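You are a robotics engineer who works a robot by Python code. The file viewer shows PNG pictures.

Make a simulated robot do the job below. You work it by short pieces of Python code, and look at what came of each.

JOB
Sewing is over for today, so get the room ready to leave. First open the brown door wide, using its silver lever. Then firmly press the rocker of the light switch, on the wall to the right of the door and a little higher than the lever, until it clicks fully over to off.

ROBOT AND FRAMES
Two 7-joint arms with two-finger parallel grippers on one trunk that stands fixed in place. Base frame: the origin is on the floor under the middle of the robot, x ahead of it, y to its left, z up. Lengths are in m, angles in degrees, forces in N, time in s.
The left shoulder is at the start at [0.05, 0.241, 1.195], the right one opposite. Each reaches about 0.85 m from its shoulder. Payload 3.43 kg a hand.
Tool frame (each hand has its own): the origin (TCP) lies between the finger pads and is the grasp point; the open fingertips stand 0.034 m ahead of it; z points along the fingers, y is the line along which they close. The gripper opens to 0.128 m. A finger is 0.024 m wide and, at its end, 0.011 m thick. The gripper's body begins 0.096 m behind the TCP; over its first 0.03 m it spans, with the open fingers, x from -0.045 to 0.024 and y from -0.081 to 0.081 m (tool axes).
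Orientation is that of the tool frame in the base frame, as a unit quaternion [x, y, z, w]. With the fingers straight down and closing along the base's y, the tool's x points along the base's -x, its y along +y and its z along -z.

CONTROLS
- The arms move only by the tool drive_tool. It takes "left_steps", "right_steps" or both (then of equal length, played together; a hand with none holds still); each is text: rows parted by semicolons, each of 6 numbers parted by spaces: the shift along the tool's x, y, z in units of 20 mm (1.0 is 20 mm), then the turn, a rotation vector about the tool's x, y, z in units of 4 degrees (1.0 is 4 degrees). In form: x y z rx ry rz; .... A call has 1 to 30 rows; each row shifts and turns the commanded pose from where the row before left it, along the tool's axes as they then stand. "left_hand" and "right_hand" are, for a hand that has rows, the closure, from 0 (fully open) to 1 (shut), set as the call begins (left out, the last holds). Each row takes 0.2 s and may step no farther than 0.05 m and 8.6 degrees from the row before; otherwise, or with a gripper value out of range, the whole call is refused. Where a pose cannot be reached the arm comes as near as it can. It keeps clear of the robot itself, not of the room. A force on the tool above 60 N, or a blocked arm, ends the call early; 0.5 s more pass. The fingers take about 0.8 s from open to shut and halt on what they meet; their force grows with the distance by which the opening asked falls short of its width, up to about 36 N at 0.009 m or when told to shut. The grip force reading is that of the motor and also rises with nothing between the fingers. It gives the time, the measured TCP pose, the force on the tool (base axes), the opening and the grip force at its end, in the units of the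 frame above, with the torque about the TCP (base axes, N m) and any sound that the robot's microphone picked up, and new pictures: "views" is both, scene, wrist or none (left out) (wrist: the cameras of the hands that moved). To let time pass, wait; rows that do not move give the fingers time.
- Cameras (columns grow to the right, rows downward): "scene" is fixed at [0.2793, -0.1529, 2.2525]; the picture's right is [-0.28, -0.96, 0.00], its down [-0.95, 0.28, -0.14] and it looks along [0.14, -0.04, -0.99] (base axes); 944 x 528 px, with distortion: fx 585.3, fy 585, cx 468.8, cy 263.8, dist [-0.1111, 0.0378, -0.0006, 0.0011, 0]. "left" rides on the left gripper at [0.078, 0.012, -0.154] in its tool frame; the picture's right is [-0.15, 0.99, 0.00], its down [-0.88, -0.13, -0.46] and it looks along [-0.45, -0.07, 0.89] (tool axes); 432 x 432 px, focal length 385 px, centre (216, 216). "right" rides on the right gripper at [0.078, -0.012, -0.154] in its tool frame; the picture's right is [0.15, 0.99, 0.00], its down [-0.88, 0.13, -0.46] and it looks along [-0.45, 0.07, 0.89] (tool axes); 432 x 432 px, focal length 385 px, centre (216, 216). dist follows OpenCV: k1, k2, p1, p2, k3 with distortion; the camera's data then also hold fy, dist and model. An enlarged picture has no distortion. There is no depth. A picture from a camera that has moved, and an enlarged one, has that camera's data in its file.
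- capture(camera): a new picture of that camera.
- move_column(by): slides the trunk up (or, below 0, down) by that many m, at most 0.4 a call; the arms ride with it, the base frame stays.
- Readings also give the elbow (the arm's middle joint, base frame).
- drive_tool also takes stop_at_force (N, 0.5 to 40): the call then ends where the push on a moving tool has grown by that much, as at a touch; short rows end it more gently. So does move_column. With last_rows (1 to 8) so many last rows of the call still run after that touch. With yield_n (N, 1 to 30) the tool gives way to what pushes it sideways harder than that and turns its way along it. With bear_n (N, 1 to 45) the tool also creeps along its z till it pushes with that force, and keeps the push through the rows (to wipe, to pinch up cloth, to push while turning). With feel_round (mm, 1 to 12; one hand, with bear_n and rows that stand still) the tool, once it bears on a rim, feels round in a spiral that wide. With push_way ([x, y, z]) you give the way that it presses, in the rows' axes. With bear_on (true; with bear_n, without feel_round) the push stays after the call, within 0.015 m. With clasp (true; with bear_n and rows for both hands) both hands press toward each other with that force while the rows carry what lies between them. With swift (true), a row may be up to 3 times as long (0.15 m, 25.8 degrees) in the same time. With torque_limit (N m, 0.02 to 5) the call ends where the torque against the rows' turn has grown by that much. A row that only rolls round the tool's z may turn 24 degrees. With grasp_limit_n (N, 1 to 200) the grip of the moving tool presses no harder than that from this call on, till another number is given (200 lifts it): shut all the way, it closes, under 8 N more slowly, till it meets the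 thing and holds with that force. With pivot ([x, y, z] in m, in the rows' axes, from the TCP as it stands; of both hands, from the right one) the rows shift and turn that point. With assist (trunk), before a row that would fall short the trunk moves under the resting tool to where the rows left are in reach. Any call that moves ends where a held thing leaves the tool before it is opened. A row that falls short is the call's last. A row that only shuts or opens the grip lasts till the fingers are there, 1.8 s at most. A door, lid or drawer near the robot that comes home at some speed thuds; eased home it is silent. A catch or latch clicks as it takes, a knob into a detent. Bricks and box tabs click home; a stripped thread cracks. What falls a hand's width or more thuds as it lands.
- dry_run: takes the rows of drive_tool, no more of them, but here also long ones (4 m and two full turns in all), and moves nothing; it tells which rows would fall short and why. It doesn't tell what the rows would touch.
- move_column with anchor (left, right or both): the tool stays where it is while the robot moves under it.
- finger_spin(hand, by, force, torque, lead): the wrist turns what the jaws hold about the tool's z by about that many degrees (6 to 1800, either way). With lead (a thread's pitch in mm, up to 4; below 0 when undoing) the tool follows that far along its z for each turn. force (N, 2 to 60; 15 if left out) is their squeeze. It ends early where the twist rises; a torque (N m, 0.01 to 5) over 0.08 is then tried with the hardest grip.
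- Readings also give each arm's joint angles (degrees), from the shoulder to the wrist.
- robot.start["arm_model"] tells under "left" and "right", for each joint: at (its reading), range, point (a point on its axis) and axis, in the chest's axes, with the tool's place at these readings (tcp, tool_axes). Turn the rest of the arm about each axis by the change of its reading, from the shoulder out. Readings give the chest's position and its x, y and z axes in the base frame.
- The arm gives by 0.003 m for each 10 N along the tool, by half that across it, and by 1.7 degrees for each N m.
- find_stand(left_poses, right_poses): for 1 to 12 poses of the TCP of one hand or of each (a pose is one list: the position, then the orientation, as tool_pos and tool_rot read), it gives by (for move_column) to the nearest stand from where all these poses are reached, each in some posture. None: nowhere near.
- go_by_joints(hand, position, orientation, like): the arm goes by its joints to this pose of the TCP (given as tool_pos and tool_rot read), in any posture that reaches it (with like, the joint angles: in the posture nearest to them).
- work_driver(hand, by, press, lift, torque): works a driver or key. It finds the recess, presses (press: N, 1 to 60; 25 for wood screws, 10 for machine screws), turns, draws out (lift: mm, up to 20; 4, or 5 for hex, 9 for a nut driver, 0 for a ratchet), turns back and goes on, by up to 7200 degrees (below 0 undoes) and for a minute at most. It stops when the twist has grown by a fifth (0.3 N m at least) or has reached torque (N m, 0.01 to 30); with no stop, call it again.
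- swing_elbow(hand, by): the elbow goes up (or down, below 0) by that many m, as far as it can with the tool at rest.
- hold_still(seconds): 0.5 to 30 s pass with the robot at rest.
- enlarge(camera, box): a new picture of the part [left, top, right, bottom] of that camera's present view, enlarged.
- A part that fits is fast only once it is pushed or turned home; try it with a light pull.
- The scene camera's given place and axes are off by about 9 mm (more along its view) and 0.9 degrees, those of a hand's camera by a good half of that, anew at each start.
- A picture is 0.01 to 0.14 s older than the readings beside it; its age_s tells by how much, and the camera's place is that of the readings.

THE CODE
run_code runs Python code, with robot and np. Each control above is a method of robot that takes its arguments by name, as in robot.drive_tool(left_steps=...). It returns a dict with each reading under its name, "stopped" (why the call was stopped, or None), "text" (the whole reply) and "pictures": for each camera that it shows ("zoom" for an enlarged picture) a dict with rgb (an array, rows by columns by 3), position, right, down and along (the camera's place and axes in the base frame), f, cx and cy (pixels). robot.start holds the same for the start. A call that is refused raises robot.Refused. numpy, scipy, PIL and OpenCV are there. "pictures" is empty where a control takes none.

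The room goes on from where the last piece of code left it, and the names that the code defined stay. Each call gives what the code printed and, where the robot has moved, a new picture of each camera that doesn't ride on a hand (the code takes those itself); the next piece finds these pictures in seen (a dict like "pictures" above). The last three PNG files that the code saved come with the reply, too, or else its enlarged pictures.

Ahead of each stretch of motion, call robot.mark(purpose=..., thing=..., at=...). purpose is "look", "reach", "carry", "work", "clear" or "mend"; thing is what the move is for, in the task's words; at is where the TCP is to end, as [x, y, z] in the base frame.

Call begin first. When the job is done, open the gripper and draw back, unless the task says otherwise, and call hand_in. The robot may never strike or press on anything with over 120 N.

Request:
begin()

```text
The code runs in /workdir/runs/start0.
t: 0.0
left_tool_pos: [0.3729, -0.0175, 1.2767]
left_tool_rot: [0.001, 1.0, 0.0, 0.0]
left_force: [0.0, -0.1, 0.3]
left_wrist_torque: [0.01, 0.03, -0.02]
left_gripper_width: 0.1281
left_gripper_force: 0.0
left_joint angles: [132.2, 4.8, -86.4, 70.6, 129.1, -108.6, 73.8]
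left_elbow: [0.2807, 0.2482, 1.4039]
right_tool_pos: [0.3047, -0.3184, 1.3056]
right_tool_rot: [0.0, 1.0, 0.0, 0.0]
right_force: [0.4, 0.1, 0.6]
right_wrist_torque: [0.0, 0.02, 0.02]
right_gripper_width: 0.128
right_gripper_force: 0.0
right_joint angles: [-0.4, 133.6, 38.2, 96.5, -37.9, 111.1, -147.1]
right_elbow: [0.0669, -0.4561, 1.4184]
trunk travel left (down, up): [-0.366, 0.035]
chest position: [-0.0012, -0.0002, 1.1943]
chest axes: [[1.0, -0.0002, 0.0], [0.0002, 1.0, 0.0], [0.0, 0.0, 1.0]]
at 0 s; pictures: scene
```

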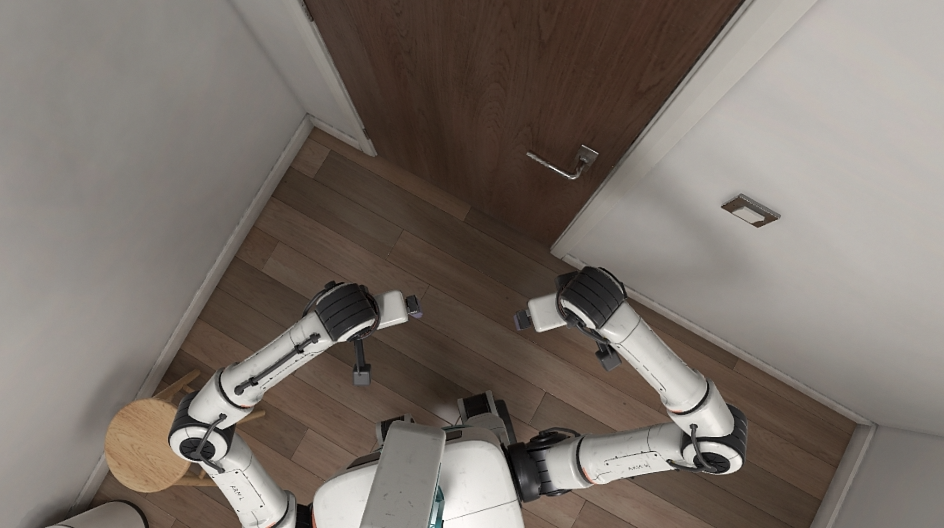

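```python
from PIL import Image
import json
print(robot.start.keys())
print(robot.start['arm_model'])
p=robot.start['pictures']['scene']
print({k:v for k,v in p.items() if k!='rgb'})
def save(p,name):
    Image.fromarray(p['rgb']).save(name)
z=robot.enlarge(camera='scene',box=[500,110,640,210]); save(z['pictures']['zoom'],'z1.png'); zl=z['pictures']['zoom']
print({k:v for k,v in zl.items() if k!='rgb'}, zl['rgb'].shape)
z=robot.enlarge(camera='scene',box=[700,170,800,250]); save(z['pictures']['zoom'],'z2.png'); zs=z['pictures']['zoom']
print({k:v for k,v in zs.items() if k!='rgb'}, zs['rgb'].shape)
z=robot.enlarge(camera='scene',box=[230,0,630,280]); save(z['pictures']['zoom'],'z3.png'); zd=z['pictures']['zoom']
print({k:v for k,v in zd.items() if k!='rgb'}, zd['rgb'].shape)
```

```text
dict_keys(['stopped', 'text', 't', 'left_tool_pos', 'left_tool_rot', 'left_force', 'left_wrist_torque', 'left_gripper_width', 'left_gripper_force', 'left_joint angles', 'left_elbow', 'right_tool_pos', 'right_tool_rot', 'right_force', 'right_wrist_torque', 'right_gripper_width', 'right_gripper_force', 'right_joint angles', 'right_elbow', 'trunk travel left (down, up)', 'chest position', 'chest axes', 'pictures', 'arm_model'])
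{'left': {'at': [132.23, 4.81, -86.42, 70.55, 129.09, -108.62, 73.79], 'range': [[-66.0, 170.0], [-23.0, 147.0], [-147.0, 147.0], [2.0, 144.0], [-164.0, 164.0], [-115.0, 115.0], [-172.0, 172.0]], 'point': [[0.05, 0.1767, 0.0], [0.05, 0.2411, 0.0], [0.1186, 0.2489, 0.0623], [0.2791, 0.2472, 0.2097], [0.3183, 0.1681, 0.2523], [0.3723, -0.0175, 0.3175], [0.3723, -0.0175, 0.2625]], 'axis': [[0.0, -1.0, 0.0], [-0.6721, 0.0, 0.7405], [-0.7379, -0.0838, -0.6697], [0.6746, -0.0622, -0.7355], [-0.2645, 0.9099, -0.3195], [-0.9603, -0.2791, 0.0], [0.0, 0.0002, 1.0]], 'slides': [False, False, False, False, False, False, False], 'tcp': [0.3723, -0.0176, 0.0815], 'tool_axes': [[-1.0, 0.0001, 0.0], [0.0001, 1.0, -0.0002], [0.0, -0.0002, -1.0]]}, 'right': {'at': [-0.41, 133.61, 38.19, 96.53, -37.9, 111.14, -147.1], 'range': [[-66.0, 170.0], [-23.0, 147.0], [-147.0, 147.0], [2.0, 144.0], [-164.0, 164.0], [-115.0, 115.0], [-172.0, 172.0]], 'point': [[0.05, -0.1768, 0.0], [0.05, -0.2412, 0.0], [0.0505, -0.3085, 0.0641], [0.0673, -0.4571, 0.2227], [0.1444, -0.4219, 0.272], [0.3042, -0.3187, 0.3456], [0.3042, -0.3187, 0.2906]], 'axis': [[0.0, -1.0, 0.0], [-1.0, 0.0, 0.0071], [0.0049, -0.7241, 0.6897], [-0.6142, 0.5421, 0.5735], [0.7835, 0.506, 0.3607], [-0.5428, 0.8399, 0.0008], [-0.0003, 0.0007, -1.0]], 'slides': [False, False, False, False, False, False, False], 'tcp': [0.3042, -0.3185, 0.1096], 'tool_axes': [[-1.0, 0.0005, 0.0003], [0.0005, 1.0, 0.0007], [-0.0003, 0.0007, -1.0]]}}
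{'position': array([ 0.2793, -0.1529,  2.2525]), 'right': array([-0.2785, -0.9604,  0.    ]), 'down': array([-0.9505,  0.2756, -0.1435]), 'along': array([ 0.1378, -0.04  , -0.9896]), 'f': 585.3, 'cx': 468.8, 'cy': 263.8, 'fy': 585.0, 'dist': array([-0.1111,  0.0378, -0.0006,  0.0011,  0.    ]), 'model': 'radial', 'age_s': 0.074}
{'position': array([ 0.2793, -0.1529,  2.2525]), 'right': array([-0.2785, -0.9604,  0.    ]), 'down': array([-0.9505,  0.2756, -0.1435]), 'along': array([ 0.1378, -0.04  , -0.9896]), 'f': 2988.8, 'cx': -51.8, 'cy': 798.2, 'age_s': 0.074} (523, 944, 3)
{'position': array([ 0.2793, -0.1529,  2.2525]), 'right': array([-0.2785, -0.9604,  0.    ]), 'down': array([-0.9505,  0.2756, -0.1435]), 'along': array([ 0.1378, -0.04  , -0.9896]), 'f': 3683.8, 'cx': -1345.9, 'cy': 610.6, 'age_s': 0.074} (523, 944, 3)
{'position': array([ 0.2793, -0.1529,  2.2525]), 'right': array([-0.2785, -0.9604,  0.    ]), 'down': array([-0.9505,  0.2756, -0.1435]), 'along': array([ 0.1378, -0.04  , -0.9896]), 'f': 1051.9, 'cx': 546.5, 'cy': 493.1, 'age_s': 0.074} (523, 944, 3)
at 0 s; pictures: z1.png, z2.png, z3.png
```

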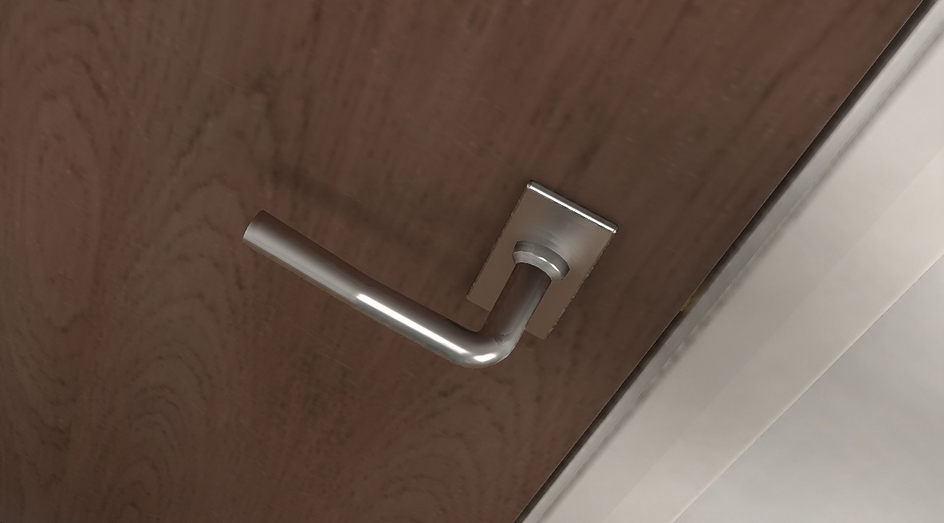

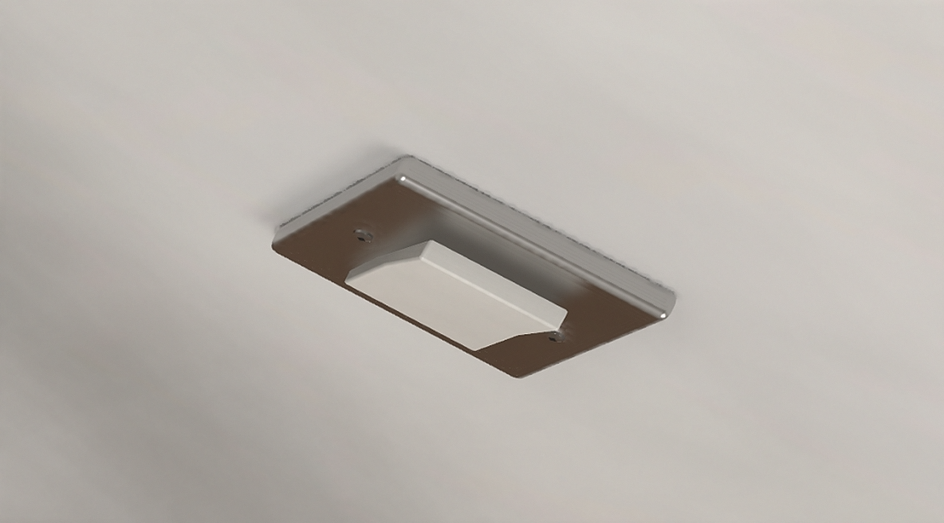

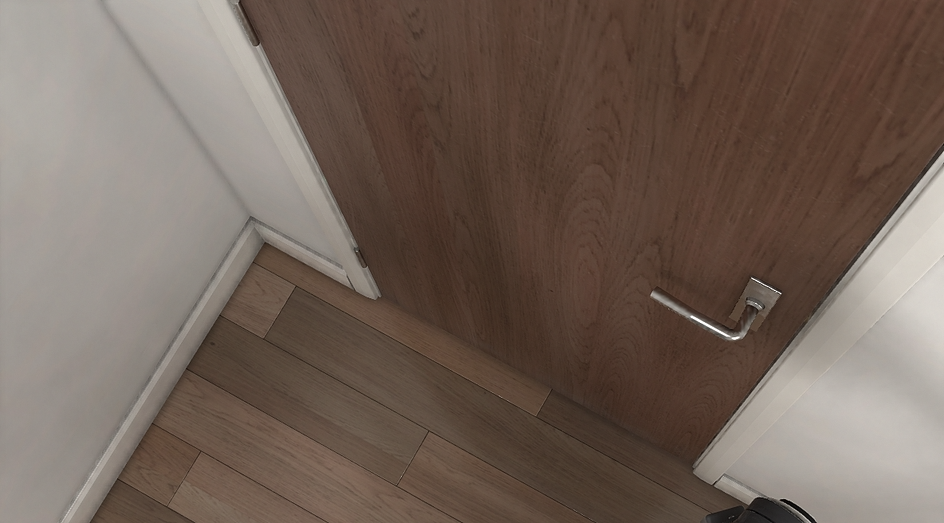

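```python
import cv2
from scipy.spatial.transform import Rotation as R
def ray(p,u,v):
    if 'dist' in p and p.get('dist') is not None:
        K=np.array([[p['f'],0,p['cx']],[0,p.get('fy',p['f']),p['cy']],[0,0,1]])
        x,y=cv2.undistortPointsIter(np.array([[[u,v]]],float),K,np.array(p['dist']),None,None,(3,100,1e-9))[0,0]
    else:
        x=(u-p['cx'])/p['f']; y=(v-p['cy'])/p['f']
    d=np.array(p['right'])*x+np.array(p['down'])*y+np.array(p['along'])
    return np.array(p['position']),d/np.linalg.norm(d)
def hitz(p,u,v,z):
    o,d=ray(p,u,v); return o+d*(z-o[2])/d[2]
def hitp(p,u,v,p0,n):
    o,d=ray(p,u,v); return o+d*np.dot(np.array(p0)-o,n)/np.dot(d,n)
def proj(p,X):
    X=np.array(X)-p['position']; x=X@p['right']; y=X@p['down']; z=X@p['along']
    if p.get('dist') is not None:
        K=np.array([[p['f'],0,p['cx']],[0,p.get('fy',p['f']),p['cy']],[0,0,1]])
        return cv2.projectPoints(np.array([[x,y,z]]),np.zeros(3),np.zeros(3),K,np.array(p['dist']))[0][0,0]
    return np.array([p['cx']+p['f']*x/z,p['cy']+p['f']*y/z])
np.set_printoptions(precision=4,suppress=True)
S=robot.start['pictures']['scene']
for n,(u,v) in dict(corner=(263,243),lskirt=(350,287),lcase=(378,300),lcase0=(356,292),rcase=(694,473),rcase2=(713,485),door1=(552,390)).items():
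    print(n,hitz(zd,u,v,0))
for n,(u,v) in dict(rcorner=(856,424),r1=(700,339),l1=(200,320),l2=(100,490),r2=(820,500)).items():
    print(n,hitz(S,u,v,0))
z=robot.enlarge(camera='scene',box=[290,90,410,170]); save(z['pictures']['zoom'],'z1.png'); za=z['pictures']['zoom']
z=robot.enlarge(camera='scene',box=[500,200,620,280]); save(z['pictures']['zoom'],'z2.png'); zb=z['pictures']['zoom']
z=robot.enlarge(camera='scene',box=[620,270,920,470]); save(z['pictures']['zoom'],'z3.png'); zc=z['pictures']['zoom']
```

```text
corner [1.3139 0.2085 0.    ]
lskirt [1.1603 0.0472 0.    ]
lcase [ 1.1139 -0.005   0.    ]
lcase0 [1.1454 0.0373 0.    ]
rcase [ 0.5461 -0.5636  0.    ]
rcase2 [ 0.5095 -0.5953  0.    ]
door1 [ 0.8092 -0.3192  0.    ]
rcorner [-0.4419 -1.5258  0.    ]
r1 [ 0.0589 -1.0241  0.    ]
l1 [0.6726 0.8339 0.    ]
l2 [0.1379 1.3826 0.    ]
r2 [-0.6699 -1.2873  0.    ]
at 0 s; pictures: z1.png, z2.png, z3.png
```

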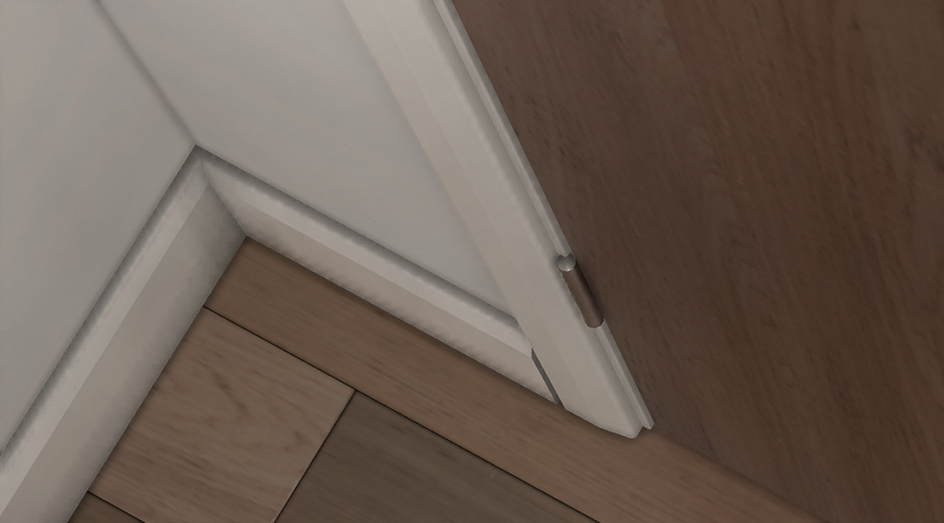

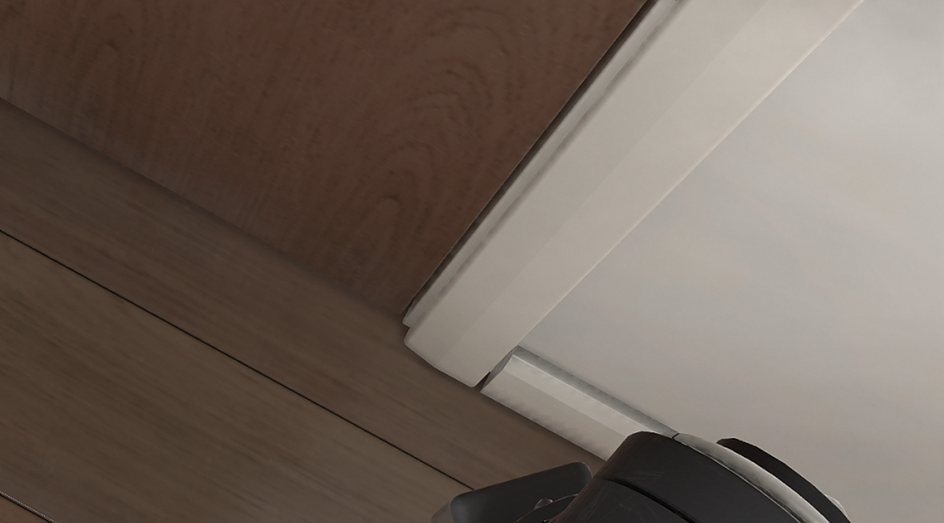

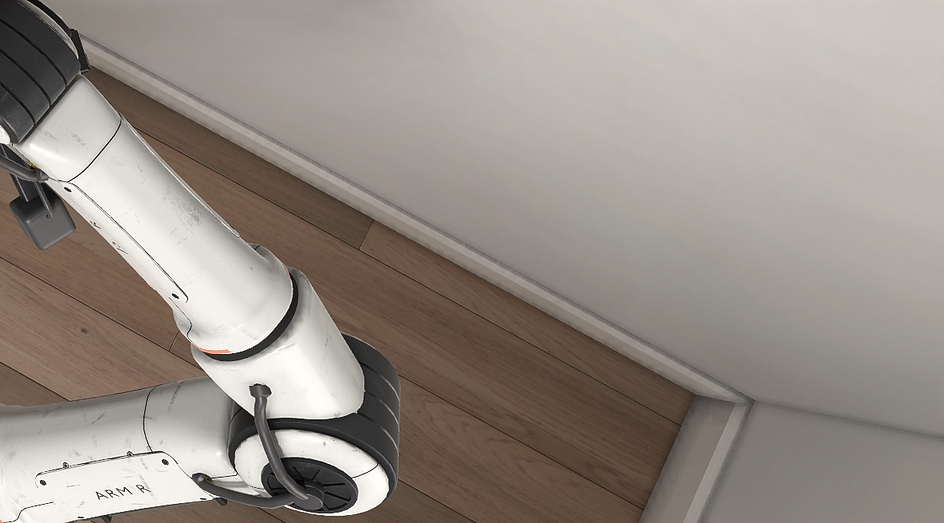

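```python
pts=np.array([hitz(za,246,238,0),hitz(za,556,404,0),hitz(zb,482,392,0),hitz(zb,603,460,0),hitz(zc,374,220,0),hitz(zc,694,395,0)])
print(pts)
c=pts.mean(0); u_,s_,vt=np.linalg.svd(pts-c); w=vt[0]*np.sign(vt[0][0]); print(w,np.degrees(np.arctan2(w[1],w[0])))
n=np.array([w[1],-w[0],0]); print('n into wall',n,pts@n)
for nm,P in dict(ljamb=hitz(za,652,428,0),lcase=hitz(za,633,438,0),rjamb=hitz(zb,403,321,0),rcase=hitz(zb,405,343,0),rcase2=hitz(zb,475,387,0),dbot=hitz(za,800,510,0.008),dbot2=hitz(zb,200,210,0.008)).items(): print(nm,P,P@w,P@n)
D=pts.mean(0)@n+0.015
for dd in (D-0.02,D,D+0.02):
    print('D',dd)
    for nm,(pp,u,v,off) in dict(pl_tl=(zl,530,181,0),pl_tr=(zl,618,228,0),pl_bl=(zl,467,298,0.004),pl_br=(zl,544,339,0.004),rose=(zl,540,262,0.012),elbow=(zl,487,352,0.055),tip=(zl,254,226,0.055),
       sw_tl=(zs,408,155,0),sw_tr=(zs,677,295,0),sw_bl=(zs,272,247,0.009),sw_br=(zs,519,378,0.009),h1=(za,566,263,0.008),h1b=(za,596,322,0.008),h2b=(zd,256,43,0.008)).items():
        P=hitp(pp,u,v,n*(dd-off),n); print(' ',nm,P,round(P@w,4))
for c_ in ('left','right'):
    q=robot.capture(camera=c_)['pictures'][c_]; save(q,c_+'.png'); globals()['c0_'+c_]=q
    print({k:v for k,v in q.items() if k!='rgb'})
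```

```text
[[ 1.3143  0.2043  0.    ]
 [ 1.152   0.0415  0.    ]
 [ 0.5063 -0.5971  0.    ]
 [ 0.4469 -0.6543  0.    ]
 [-0.0557 -1.1503  0.    ]
 [-0.4412 -1.5301  0.    ]]
[0.7115 0.7026 0.    ] 44.63979014062747
n into wall [ 0.7026 -0.7115  0.    ] [0.7781 0.7799 0.7807 0.7796 0.7793 0.7787]
ljamb [ 1.1196 -0.0131  0.    ] 0.7874831401388085 0.7960077440877144
lcase [1.1166 0.0002 0.    ] 0.7946750353716393 0.784429669715825
rjamb [ 0.5608 -0.5645  0.    ] 0.0023966540441189626 0.7956765818075507
rcase [ 0.5476 -0.5616  0.    ] -0.004962415751696864 0.7844218518568287
rcase2 [ 0.5104 -0.594   0.    ] -0.05422614797339467 0.7812880709979074
dbot [ 1.0386 -0.0895  0.008 ] 0.676142188072094 0.7934846922554976
dbot2 [ 0.6586 -0.4658  0.008 ] 0.14130783412134293 0.7941580026310461
D 0.7743755489980961
  pl_tl [ 0.6088 -0.4871  1.1223] 0.0909
  pl_tr [ 0.581  -0.5146  1.1218] 0.0518
  pl_bl [ 0.6055 -0.4848  0.9851] 0.0902
  pl_br [ 0.5784 -0.5115  0.9851] 0.0521
  rose [ 0.5866 -0.4922  1.0828] 0.0715
  elbow [ 0.5572 -0.4608  1.0802] 0.0727
  tip [ 0.6336 -0.3853  1.0821] 0.1801
  sw_tl [ 0.4034 -0.69    1.2702] -0.1978
  sw_tr [ 0.3459 -0.7467  1.2705] -0.2785
  sw_bl [ 0.3978 -0.6829  1.1953] -0.1968
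  sw_br [ 0.3406 -0.7393  1.1947] -0.2771
  h1 [ 1.0734 -0.017   0.3924] 0.7518
  h1b [ 1.0724 -0.0181  0.307 ] 0.7504
  h2b [ 1.075  -0.0155  1.064 ] 0.754
D 0.7943755489980961
  pl_tl [ 0.6228 -0.5014  1.0741] 0.0909
  pl_tr [ 0.5938 -0.53    1.0736] 0.0501
  pl_bl [ 0.6195 -0.499   0.9307] 0.0902
  pl_br [ 0.5912 -0.527   0.9306] 0.0504
  rose [ 0.6    -0.5071  1.0316] 0.0706
  elbow [ 0.5706 -0.4757  1.0236] 0.0718
  tip [ 0.6507 -0.3965  1.0256] 0.1844
  sw_tl [ 0.4087 -0.7129  1.2283] -0.2101
  sw_tr [ 0.3488 -0.772   1.2287] -0.2943
  sw_bl [ 0.4029 -0.7059  1.1494] -0.2093
  sw_br [ 0.3433 -0.7648  1.1488] -0.2931
  h1 [ 1.1079 -0.0111  0.3118] 0.7805
  h1b [ 1.1068 -0.0122  0.2226] 0.779
  h2b [ 1.1095 -0.0095  1.0125] 0.7827
D 0.8143755489980962
  pl_tl [ 0.6369 -0.5156  1.0259] 0.0909
  pl_tr [ 0.6067 -0.5454  1.0254] 0.0484
  pl_bl [ 0.6335 -0.5133  0.8762] 0.0901
  pl_br [ 0.6041 -0.5424  0.8762] 0.0487
  rose [ 0.6134 -0.5219  0.9805] 0.0698
  elbow [ 0.584  -0.4905  0.967 ] 0.0709
  tip [ 0.6679 -0.4077  0.9691] 0.1887
  sw_tl [ 0.414  -0.7357  1.1864] -0.2224
  sw_tr [ 0.3516 -0.7973  1.1868] -0.3101
  sw_bl [ 0.4081 -0.7289  1.1035] -0.2218
  sw_br [ 0.3459 -0.7903  1.1028] -0.3091
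  h1 [ 1.1423 -0.0053  0.2312] 0.8091
  h1b [ 1.1412 -0.0064  0.1383] 0.8075
  h2b [ 1.144  -0.0036  0.9609] 0.8115
{'position': array([ 0.2958, -0.0055,  1.4311]), 'right': array([0.1473, 0.9891, 0.    ]), 'down': array([ 0.8812, -0.1313,  0.4542]), 'along': array([ 0.4493, -0.0669, -0.8909]), 'f': 384.7, 'cx': 216.0, 'cy': 216.0, 'age_s': 0.03}
{'position': array([ 0.2266, -0.3295,  1.4583]), 'right': array([-0.1443,  0.9895,  0.0016]), 'down': array([0.8812, 0.1278, 0.4553]), 'along': array([ 0.4504,  0.0671, -0.8903]), 'f': 384.7, 'cx': 216.0, 'cy': 216.0, 'age_s': 0.041}
at 0 s; pictures: left.png, right.png
```

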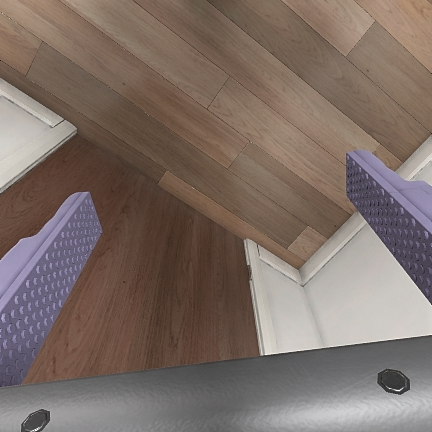

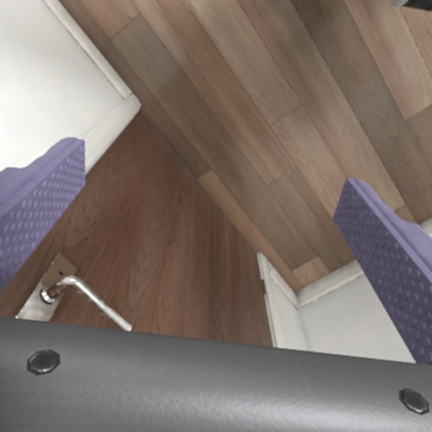

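```python
z=robot.enlarge(camera='right',box=[0,220,150,370]); rz=z['pictures']['zoom']; save(rz,'z1.png'); print(rz['rgb'].shape)
z=robot.enlarge(camera='right',box=[70,50,330,330]); rz2=z['pictures']['zoom']; Image.fromarray(rz2['rgb']).resize((864,864),Image.BICUBIC).save('z2.png')
z=robot.enlarge(camera='left',box=[40,80,320,330]); lz2=z['pictures']['zoom']; Image.fromarray(lz2['rgb']).resize((864,864),Image.BICUBIC).save('z3.png')
Image.fromarray(rz['rgb']).resize((864,864),Image.BICUBIC).save('z1.png')
```

```text
(432, 432, 3)
at 0 s; pictures: z2.png, z3.png, z1.png
```

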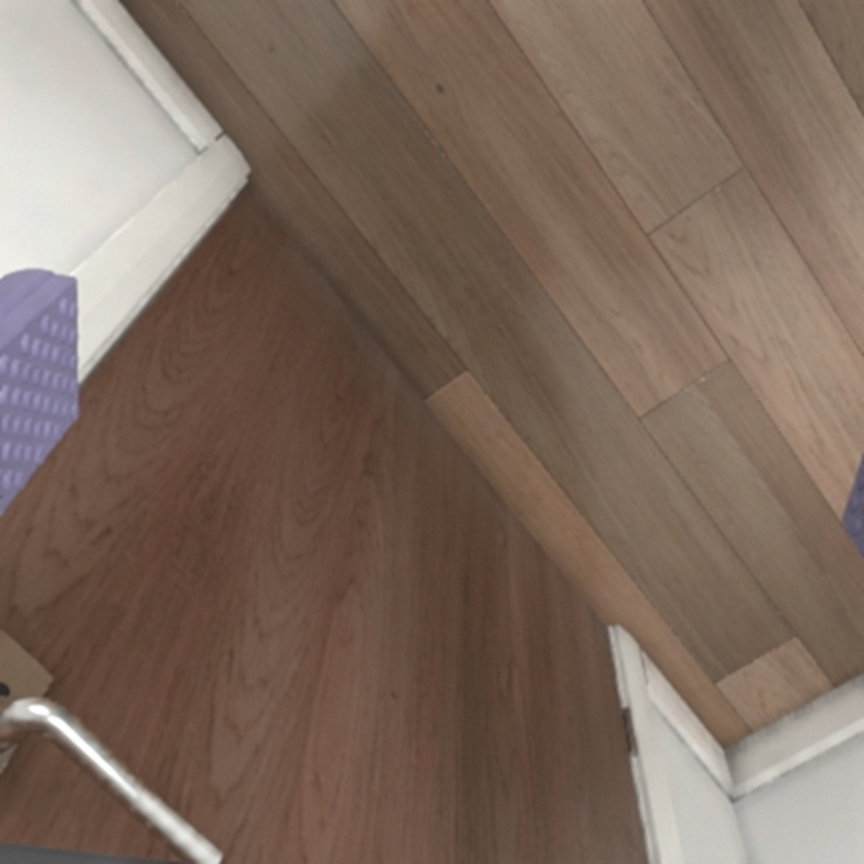

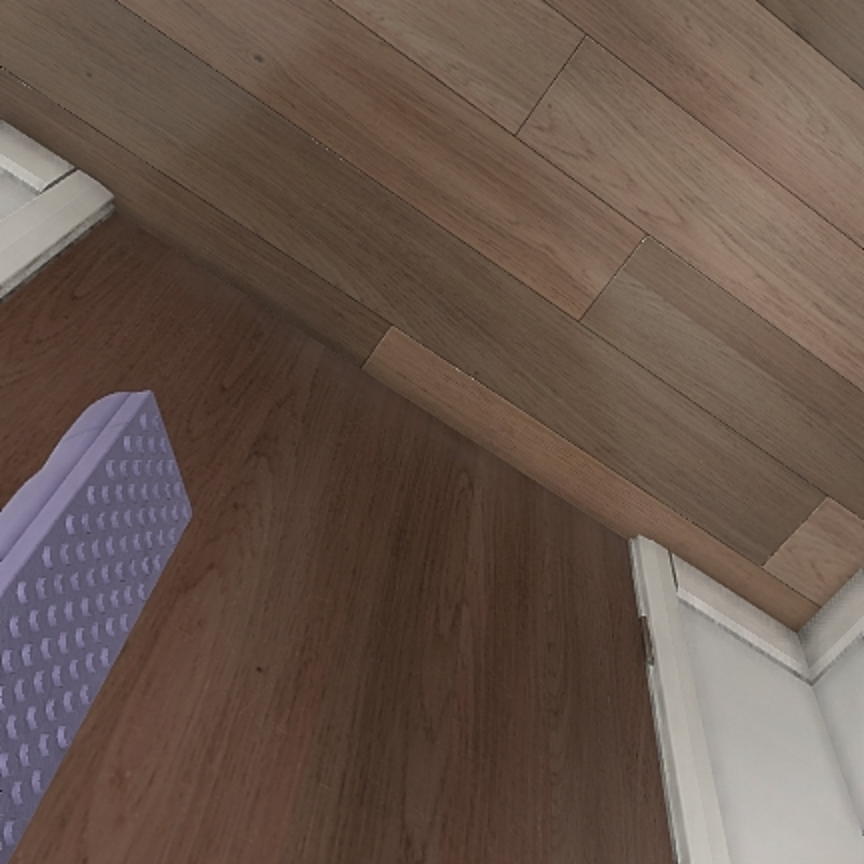

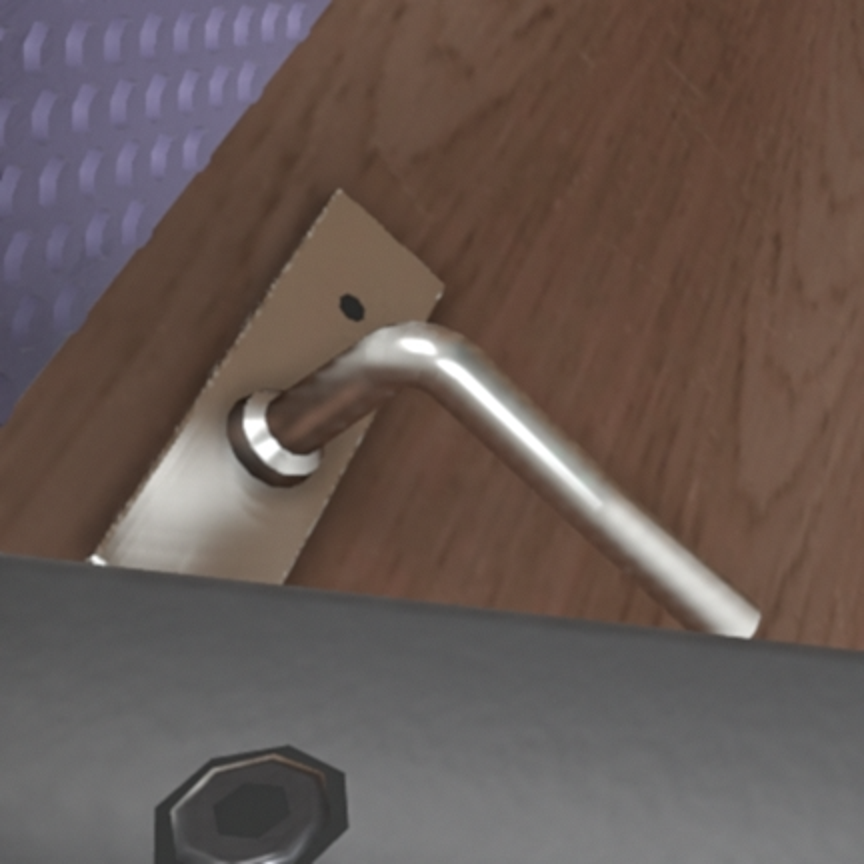

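```python
from scipy.optimize import least_squares
def h2(u,v): return ((u+.5)/2-.5,(v+.5)/2-.5)
obs={
'A':[('s',zd,537,416),('r',rz2,*h2(468,372)),('l',lz2,*h2(391,326))],
'B':[('s',zd,429,430),('r',rz2,*h2(640,417)),('l',lz2,*h2(580,320))],
'C':[('s',zd,397,486),('r',rz2,*h2(729,361)),('l',lz2,*h2(647,236))],
'D':[('s',za,356,391),('r',rz2,*h2(716,684)),('l',lz2,*h2(763,566))],
'E':[('s',zd,263,338),('r',rz2,*h2(796,637)),('l',lz2,*h2(826,497))],
'F':[('s',za,246,238),('r',rz2,*h2(724,748)),('l',lz2,*h2(797,632))],
'G':[('r',rz2,*h2(649,235)),('l',lz2,*h2(516,134))],
'H':[('r',rz2,*h2(744,168)),('l',lz2,*h2(586,35))],
'I':[('s',zb,405,343),('r',rz2,*h2(249,167)),('l',lz2,*h2(113,195))],
'J':[('s',zb,475,387),('r',rz2,*h2(225,134)),('l',lz2,*h2(80,169))],
'K':[('s',za,652,428),('r',rz2,*h2(609,627)),('l',lz2,*h2(629,540))],
'pl_bl':[('s',zl,467,298),('r',rz,*h2(444,288))],
'pl_br':[('s',zl,544,339),('r',rz,*h2(340,188))],
'pl_tr':[('s',zl,615,231),('r',rz,*h2(95,560))],
'tip':[('s',zl,254,226),('r',rz,*h2(745,637))],
'elbow':[('s',zl,487,351),('r',rz,*h2(412,352))],
'h1':[('s',za,566,263),('r',rz2,*h2(634,754)),('l',lz2,*h2(650,663))],
}
def corr(p,x):
    q=dict(p); M=np.array([p['right'],p['down'],p['along']]).T
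    M2=M@R.from_rotvec(x[3:6]).as_matrix()
    q['right'],q['down'],q['along']=M2.T; q['position']=p['position']+M@x[:3]; return q
def tri(rs):
    A=np.zeros((3,3));b=np.zeros(3)
    for o,d in rs:
        M=np.eye(3)-np.outer(d,d);A+=M;b+=M@o
    return np.linalg.solve(A,b)
def BA(obs,extra=None):
    names=list(obs)
    X0=[hitz(*obs[k][0][1:],0) if len(k)==1 else tri([ray(*o[1:]) for o in obs[k]]) for k in names]
    def res(x):
        cs=dict(s=x[:6],r=x[6:12],l=x[12:18]); r=[]
        r+=list(cs['s']/np.array([.006,.006,.012,.01,.01,.01]))
        for c in 'rl': r+=list(cs[c]/np.array([.003,.003,.005,.006,.006,.006]))
        P=dict(zip(names,x[20:].reshape(-1,3)))
        a,dd=x[18:20]; nn=np.array([np.sin(a),-np.cos(a),0])
        for k in names:
            for c,pp,u,v in obs[k]:
                sig=max(1.0,pp['f']/1100)*(2 if k in('tip','elbow') else 1)
                r+=list((proj(corr(pp,cs[c]),P[k])-[u,v])/sig)
            if len(k)==1: r.append(P[k][2]/.001)
            if k.startswith('pl_'): r.append((P[k]@nn-dd+.004)/.002)
        r.append((P['K']@nn-dd)/.002); r.append((P['I']@nn-dd+.0115)/.002)
        r.append((P['A']-P['D'])@nn/.001); r.append((P['B']-P['E'])@nn/.001); r.append((P['B']-P['G'])@nn/.001)
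        if extra: r+=extra(P,nn,dd)
        return np.array(r)
    x0=np.r_[np.zeros(18),np.radians(44.6),.795,np.ravel(X0)]
    s=least_squares(res,x0,x_scale=0.01)
    x=s.x; cov=np.linalg.inv(s.jac.T@s.jac); sd=np.sqrt(np.diag(cov))
    a,dd=x[18:20]; nn=np.array([np.sin(a),-np.cos(a),0]); ww=np.array([np.cos(a),np.sin(a),0])
    print('cost',s.cost,len(s.fun)); 
    for i in range(3): print(x[6*i:6*i+3],np.degrees(x[6*i+3:6*i+6]))
    print('angle',np.degrees(a),'D',dd,sd[18:20])
    P=dict(zip(names,x[20:].reshape(-1,3)))
    for i,k in enumerate(names): print(k,P[k],'w %.4f n %.4f'%(P[k]@ww,P[k]@nn-dd),sd[20+3*i:23+3*i])
    return dict(s=x[:6],r=x[6:12],l=x[12:18]),P,nn,ww,dd
cs,P,n,w,D=BA(obs)
for nm,(pp,u,v,off) in dict(pl_tl=(zl,530,181,0),pl_tr=(zl,618,228,0),rose=(zl,540,262,0.012),
       sw_tl=(zs,408,155,0),sw_tr=(zs,677,295,0),sw_bl=(zs,272,247,0.009),sw_br=(zs,519,378,0.009),h1=(za,566,263,0.008),h1b=(za,596,322,0.008),h2b=(zd,256,43,0.008)).items():
        Q=hitp(corr(pp,cs['s']),u,v,n*(D-off),n); print(' ',nm,Q,round(Q@w,4))
```

```text
cost 1678.9870074209045 125
[ 0.0012  0.0071 -0.0191] [ 0.3965 -0.4899  0.4085]
[0.0007 0.0009 0.0106] [-0.7711  0.1205 -0.3281]
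[-0.0014 -0.0013  0.0055] [0.072  0.391  0.5568]
angle 41.61313985124763 D 0.7823749562617098 [0.0046 0.0058]
A [ 0.7731 -0.25    0.0018] w 0.4119 n -0.0821 [0.0066 0.0056 0.001 ]
B [0.7908 0.002  0.0024] w 0.5926 n -0.2587 [0.0067 0.0057 0.001 ]
C [0.7192 0.0747 0.    ] w 0.5873 n -0.3606 [0.0066 0.0057 0.001 ]
D [ 1.2335  0.1679 -0.0015] w 1.0337 n -0.0888 [0.0083 0.0067 0.001 ]
E [1.1154 0.2835 0.0006] w 1.0222 n -0.2536 [0.008  0.0066 0.001 ]
F [ 1.3409  0.2203 -0.0001] w 1.1488 n -0.0566 [0.0089 0.007  0.001 ]
G [ 0.6213 -0.1177 -0.0032] w 0.3863 n -0.2817 [0.0063 0.0055 0.001 ]
H [ 0.4796  0.0286 -0.    ] w 0.3776 n -0.4853 [0.0062 0.0055 0.001 ]
I [ 0.5614 -0.5491  0.0011] w 0.0550 n 0.0010 [0.0064 0.0056 0.001 ]
J [ 0.5295 -0.5844  0.0002] w 0.0078 n 0.0062 [0.0064 0.0058 0.001 ]
K [ 1.1508 -0.0057 -0.0008] w 0.8566 n -0.0138 [0.0078 0.0063 0.001 ]
pl_bl [ 0.6195 -0.4902  0.9523] w 0.1376 n -0.0045 [0.0058 0.0042 0.0052]
pl_br [ 0.5904 -0.5171  0.9526] w 0.0980 n -0.0037 [0.0056 0.0043 0.0054]
pl_tr [ 0.5911 -0.5181  1.0938] w 0.0979 n -0.0025 [0.0054 0.0041 0.0043]
tip [ 0.6551 -0.3909  1.0321] w 0.2302 n -0.0550 [0.0065 0.0036 0.0057]
elbow [ 0.5714 -0.4695  1.0388] w 0.1155 n -0.0519 [0.0063 0.0042 0.0066]
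h1 [1.1339 0.0008 0.302 ] w 0.8483 n -0.0300 [0.0086 0.0056 0.0081]
  pl_tl [ 0.6224 -0.4936  1.0917] 0.1375
  pl_tr [ 0.5919 -0.5207  1.0953] 0.0968
  rose [ 0.5992 -0.4982  1.0514] 0.1171
  sw_tl [ 0.4016 -0.6898  1.2711] -0.1578
  sw_tr [ 0.3424 -0.7423  1.2783] -0.237
  sw_bl [ 0.3966 -0.6821  1.1949] -0.1564
  sw_br [ 0.3378 -0.7344  1.2019] -0.2352
  h1 [1.1776 0.0103 0.2003] 0.8873
  h1b [1.1771 0.0098 0.1054] 0.8865
  h2b [1.1738 0.0069 0.949 ] 0.8821
at 0 s; pictures: none, as the robot has not moved
```

```python
print(rz2['rgb'].shape,lz2['rgb'].shape)
for k in obs:
    if len(k)==1: print(k,[(o[0],hitz(*o[1:],0)[:2]) for o in obs[k]])
for q in (rz,rz2,lz2): print({k:v for k,v in q.items() if k!='rgb'})
```

```text
(432, 432, 3) (432, 432, 3)
A [('s', array([ 0.7624, -0.2714])), ('r', array([ 0.7635, -0.2672])), ('l', array([ 0.7898, -0.2758]))]
B [('s', array([ 0.7981, -0.0364])), ('r', array([ 0.7933, -0.0328])), ('l', array([ 0.8173, -0.0362]))]
C [('s', array([0.6981, 0.0627])), ('r', array([0.7   , 0.0654])), ('l', array([0.7212, 0.06  ]))]
D [('s', array([1.1958, 0.1617])), ('r', array([1.198, 0.167])), ('l', array([1.2194, 0.1706]))]
E [('s', array([1.1004, 0.2616])), ('r', array([1.1001, 0.2632])), ('l', array([1.121 , 0.2632]))]
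F [('s', array([1.3143, 0.2043])), ('r', array([1.3127, 0.207 ])), ('l', array([1.3396, 0.2124]))]
G [('r', array([ 0.5543, -0.0713])), ('l', array([ 0.5756, -0.0801]))]
H [('r', array([0.4587, 0.025 ])), ('l', array([0.4778, 0.0165]))]
I [('s', array([ 0.5476, -0.5616])), ('r', array([ 0.5432, -0.5636])), ('l', array([ 0.5754, -0.5745]))]
J [('s', array([ 0.5104, -0.594 ])), ('r', array([ 0.5089, -0.5939])), ('l', array([ 0.5393, -0.604 ]))]
K [('s', array([ 1.1196, -0.0131])), ('r', array([ 1.1223, -0.0101])), ('l', array([ 1.1491, -0.0118]))]
{'position': array([ 0.2266, -0.3295,  1.4583]), 'right': array([-0.1443,  0.9895,  0.0016]), 'down': array([0.8812, 0.1278, 0.4553]), 'along': array([ 0.4504,  0.0671, -0.8903]), 'f': 1108.1, 'cx': 622.1, 'cy': -11.5, 'age_s': 0.041}
{'position': array([ 0.2266, -0.3295,  1.4583]), 'right': array([-0.1443,  0.9895,  0.0016]), 'down': array([0.8812, 0.1278, 0.4553]), 'along': array([ 0.4504,  0.0671, -0.8903]), 'f': 593.6, 'cx': 240.7, 'cy': 256.1, 'age_s': 0.041}
{'position': array([ 0.2958, -0.0055,  1.4311]), 'right': array([0.1473, 0.9891, 0.    ]), 'down': array([ 0.8812, -0.1313,  0.4542]), 'along': array([ 0.4493, -0.0669, -0.8909]), 'f': 593.6, 'cx': 271.5, 'cy': 233.0, 'age_s': 0.03}
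at 0 s; pictures: none, as the robot has not moved
```

```python
def BA(obs,extra=None):
    names=list(obs)
    X0=[hitz(*obs[k][0][1:],0) if len(k)==1 else tri([ray(*o[1:]) for o in obs[k]]) for k in names]
    def res(x):
        cs=dict(s=x[:6],r=x[6:12],l=x[12:18]); r=[]
        r+=list(cs['s']/np.array([.006,.006,.012,.01,.01,.01]))
        for c in 'rl': r+=list(cs[c]/np.array([.003,.003,.005,.006,.006,.006]))
        P=dict(zip(names,x[20:].reshape(-1,3)))
        a,dd=x[18:20]; nn=np.array([np.sin(a),-np.cos(a),0])
        for k in names:
            for c,pp,u,v in obs[k]:
                sig=max(1.0,pp['f']/1100)*(2 if k in('tip','elbow') else 1)
                r+=list((proj(corr(pp,cs[c]),P[k])-[u,v])/sig)
            if len(k)==1: r.append(P[k][2]/.001)
            if k.startswith('pl_'): r.append((P[k]@nn-dd+.004)/.002)
        r.append((P['K']@nn-dd)/.002); r.append((P['I']@nn-dd+.0115)/.002)
        r.append((P['A']-P['D'])@nn/.001); r.append((P['B']-P['E'])@nn/.001); r.append((P['C']-P['G'])@nn/.001)
        if extra: r+=extra(P,nn,dd)
        return np.array(r)
    x0=np.r_[np.zeros(18),np.radians(44.6),.795,np.ravel(X0)]
    s=least_squares(res,x0,x_scale=0.01)
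    x=s.x; cov=np.linalg.inv(s.jac.T@s.jac); sd=np.sqrt(np.diag(cov))
    a,dd=x[18:20]; nn=np.array([np.sin(a),-np.cos(a),0]); ww=np.array([np.cos(a),np.sin(a),0])
    print('cost',s.cost,len(s.fun)); 
    for i in range(3): print(x[6*i:6*i+3],np.degrees(x[6*i+3:6*i+6]))
    print('angle',np.degrees(a),'D',dd,sd[18:20])
    P=dict(zip(names,x[20:].reshape(-1,3)))
    for i,k in enumerate(names): print(k,P[k],'w %.4f n %.4f'%(P[k]@ww,P[k]@nn-dd),sd[20+3*i:23+3*i])
    return dict(s=x[:6],r=x[6:12],l=x[12:18]),P,nn,ww,dd
cs,P,n,w,D=BA(obs)
for nm,(pp,u,v,off) in dict(pl_tl=(zl,530,181,0),pl_tr=(zl,618,228,0),rose=(zl,540,262,0.012),
       sw_tl=(zs,408,155,0),sw_tr=(zs,677,295,0),sw_bl=(zs,272,247,0.009),sw_br=(zs,519,378,0.009),h1=(za,566,263,0.008),h1b=(za,596,322,0.008),h2b=(zd,256,43,0.008)).items():
        Q=hitp(corr(pp,cs['s']),u,v,n*(D-off),n); print(' ',nm,Q,round(Q@w,4))
```

```text
cost 15.324271159351454 125
[ 0.0013 -0.0044 -0.0129] [ 0.0556 -0.1321 -0.2739]
[0.0001 0.0003 0.0028] [-0.3116  0.0302 -0.2947]
[ 0.0002 -0.0017 -0.0002] [0.4988 0.0739 0.5542]
angle 44.90794044792614 D 0.8022052467927704 [0.0047 0.0059]
A [ 0.7707 -0.2665  0.0003] w 0.3577 n -0.0693 [0.0066 0.0057 0.001 ]
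B [ 0.8047 -0.032  -0.0002] w 0.5473 n -0.2114 [0.0067 0.0058 0.001 ]
C [0.7056 0.0676 0.0001] w 0.5475 n -0.3520 [0.0066 0.0057 0.001 ]
D [ 1.2069  0.1695 -0.0002] w 0.9745 n -0.0702 [0.0082 0.0067 0.001 ]
E [1.1072 0.2686 0.0001] w 0.9738 n -0.2108 [0.008  0.0067 0.001 ]
F [ 1.3238  0.2129 -0.0001] w 1.0878 n -0.0184 [0.0088 0.0071 0.001 ]
G [ 0.5635 -0.073  -0.0001] w 0.3475 n -0.3527 [0.0062 0.0055 0.001 ]
H [ 0.4657  0.0248 -0.    ] w 0.3473 n -0.4910 [0.0062 0.0056 0.001 ]
I [ 0.5557 -0.5628  0.    ] w -0.0037 n -0.0113 [0.0064 0.0057 0.001 ]
J [ 0.5199 -0.5938 -0.    ] w -0.0510 n -0.0147 [0.0064 0.0059 0.001 ]
K [ 1.1303 -0.007   0.0001] w 0.7955 n 0.0007 [0.0078 0.0063 0.001 ]
pl_bl [ 0.6279 -0.5003  0.9349] w 0.0915 n -0.0046 [0.0058 0.0042 0.0052]
pl_br [ 0.5997 -0.5292  0.9326] w 0.0511 n -0.0040 [0.0057 0.0044 0.0054]
pl_tr [ 0.5998 -0.5288  1.0824] w 0.0515 n -0.0042 [0.0054 0.0042 0.0043]
tip [ 0.6604 -0.396   1.0231] w 0.1882 n -0.0555 [0.0065 0.0037 0.0058]
elbow [ 0.5793 -0.4787  1.0245] w 0.0724 n -0.0542 [0.0064 0.0043 0.0067]
h1 [ 1.1251 -0.0044  0.2964] w 0.7938 n -0.0048 [0.0086 0.0057 0.0081]
  pl_tl [ 0.6314 -0.5033  1.0768] 0.0919
  pl_tr [ 0.6023 -0.5323  1.0763] 0.0508
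  rose [ 0.6085 -0.5092  1.0336] 0.0715
  sw_tl [ 0.4161 -0.7179  1.2321] -0.2121
  sw_tr [ 0.356  -0.7778  1.2323] -0.297
  sw_bl [ 0.4104 -0.7109  1.1523] -0.2112
  sw_br [ 0.3505 -0.7706  1.1515] -0.2957
  h1 [ 1.1199 -0.005   0.3077] 0.7896
  h1b [ 1.119  -0.006   0.2176] 0.7883
  h2b [ 1.1207 -0.0043  1.015 ] 0.7907
at 0 s; pictures: none, as the robot has not moved
```

```python
AM=robot.start['arm_model']
UP=np.array([0,0,1.])
def fk(hand,q,chest=np.array([0,0,1.195])):
    m=AM[hand]; Rm=np.eye(3); t=np.zeros(3); pts=[]; axs=[]
    for i in range(7):
        p=np.array(m['point'][i]); a=np.array(m['axis'][i]); a=a/np.linalg.norm(a)
        pts.append(Rm@p+t+chest); axs.append(Rm@a)
        Ri=R.from_rotvec(a*np.radians(q[i]-m['at'][i])).as_matrix()
        t=t+Rm@(p-Ri@p); Rm=Rm@Ri
    return Rm@np.array(m['tcp'])+t+chest, Rm@np.array(m['tool_axes']).T, np.array(pts), np.array(axs)
def ik(hand,p,Rt,q0,chest=np.array([0,0,1.195]),wreg=2e-4):
    rg=np.array(AM[hand]['range']); q0=np.clip(q0,rg[:,0]+1.01,rg[:,1]-1.01)
    def r(q):
        pp,RR,_,_=fk(hand,q,chest)
        return np.r_[(pp-p)*10,R.from_matrix(RR@Rt.T).as_rotvec()*2,(q-q0)*wreg]
    s=least_squares(r,q0,bounds=(rg[:,0]+1,rg[:,1]-1),max_nfev=60)
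    return s.x,np.linalg.norm(s.fun[:6])
H=w*0.792+n*(D-0.007)
def dm(th):
    Rz=R.from_euler('z',-th,degrees=True); return Rz.apply(-w),Rz.apply(-n)
def doorpt(th,r,off,z):
    d,m=dm(th); return H+d*r+m*(off-0.007)+UP*z
def Rhead(h,yup=1,pitch=0):
    z=np.array([np.cos(np.radians(h)),np.sin(np.radians(h)),0]); y=UP*yup; x=np.cross(y,z)
    M=np.array([x,y,z]).T
    return R.from_rotvec(np.cross(UP,z)*np.radians(pitch)).as_matrix()@M
def rows(p0,R0,poses):
    out=[]
    for p,Rm in poses:
        dp=R0.T@(p-p0)/0.02; dr=np.degrees(R.from_matrix(R0.T@Rm).as_rotvec())/4
        out.append(' '.join('%.4f'%v for v in np.r_[dp,dr])); p0,R0=p,Rm
    return '; '.join(out)
def pose(r,hand): return np.array(r[hand+'_tool_pos']),R.from_quat(r[hand+'_tool_rot']).as_matrix()
def slerp(Ra,Rb,s): return Ra@R.from_rotvec(R.from_matrix(Ra.T@Rb).as_rotvec()*s).as_matrix()
last=robot.start
print(H)
ZL=1.026
for yup in (1,-1):
  for beta in (0,25):
    p0,R0=pose(last,'right'); Rg=Rhead(-45+beta,yup); g=doorpt(0,0.65,0.057,ZL); pre=g-Rg[:,2]*0.10
    ps=[(p0+(pre-p0)*s,slerp(R0,Rg,s)) for s in np.linspace(0,1,19)[1:]]+[(g,Rg)]
    q=np.array(last['right_joint angles'])
    for p_,R_ in ps: q,e=ik('right',p_,R_,q)
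    print(yup,beta,q.round(0),e,fk('right',q)[2][3])
    r=robot.dry_run(right_steps=rows(p0,R0,ps)); print(r)
```

```text
[ 1.1223 -0.0041  0.    ]
1 0 [ -65.  146.   25.  102. -161.   85.   51.] 0.27884006092186525 [ 0.2949 -0.4076  1.2892]
{'stopped': None, 'text': 'right hand would fall short: row 10, 11, 12, 13, 14, 15, 16, 17, 18, 19 (row 10: joint 4 at its end (1 is at the shoulder); short by 0.005 m and 2.0 degrees; another posture of the arm reaches the last pose; with assist the robot looks for a place from which the rows are in reach)', 'right hand would fall short': 'row 10, 11, 12, 13, 14, 15, 16, 17, 18, 19 (row 10: joint 4 at its end (1 is at the shoulder); short by 0.005 m and 2.0 degrees; another posture of the arm reaches the last pose; with assist the robot looks for a place from which the rows are in reach)', 'pictures': {}}
1 25 [  24.  -16.   36.  104. -163.   31. -131.] 6.956039587281278e-05 [ 0.1866 -0.1656  0.9265]
{'stopped': None, 'text': "right hand would fall short: row 17, 18, 19 (row 17: the arm would meet the robot's body; short by 0.022 m and 8.0 degrees; another posture of the arm reaches the last pose; with assist the robot looks for a place from which the rows are in reach)", 'right hand would fall short': "row 17, 18, 19 (row 17: the arm would meet the robot's body; short by 0.022 m and 8.0 degrees; another posture of the arm reaches the last pose; with assist the robot looks for a place from which the rows are in reach)", 'pictures': {}}
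-1 0 [ -65.  146.   25.  102. -161.   85. -129.] 0.27766875778188865 [ 0.2949 -0.4076  1.2892]
{'stopped': None, 'text': 'right hand would fall short: row 17, 18, 19 (row 17: joint 1, 2 at its end (1 is at the shoulder); short by 0.022 m and 6.0 degrees; another posture of the arm reaches the last pose; with assist the robot looks for a place from which the rows are in reach)', 'right hand would fall short': 'row 17, 18, 19 (row 17: joint 1, 2 at its end (1 is at the shoulder); short by 0.022 m and 6.0 degrees; another posture of the arm reaches the last pose; with assist the robot looks for a place from which the rows are in reach)', 'pictures': {}}
-1 25 [ -58.  146.   19.  105. -163.   72. -129.] 0.5760179309093485 [ 0.2818 -0.4091  1.3158]
{'stopped': None, 'text': 'right hand would fall short: row 16, 17, 18, 19 (row 16: joint 2, 5 at its end (1 is at the shoulder); short by 0.017 m and 5.0 degrees; another posture of the arm reaches the last pose; with assist the robot looks for a place from which the rows are in reach)', 'right hand would fall short': 'row 16, 17, 18, 19 (row 16: joint 2, 5 at its end (1 is at the shoulder); short by 0.017 m and 5.0 degrees; another posture of the arm reaches the last pose; with assist the robot looks for a place from which the rows are in reach)', 'pictures': {}}
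at 0 s; pictures: scene
```

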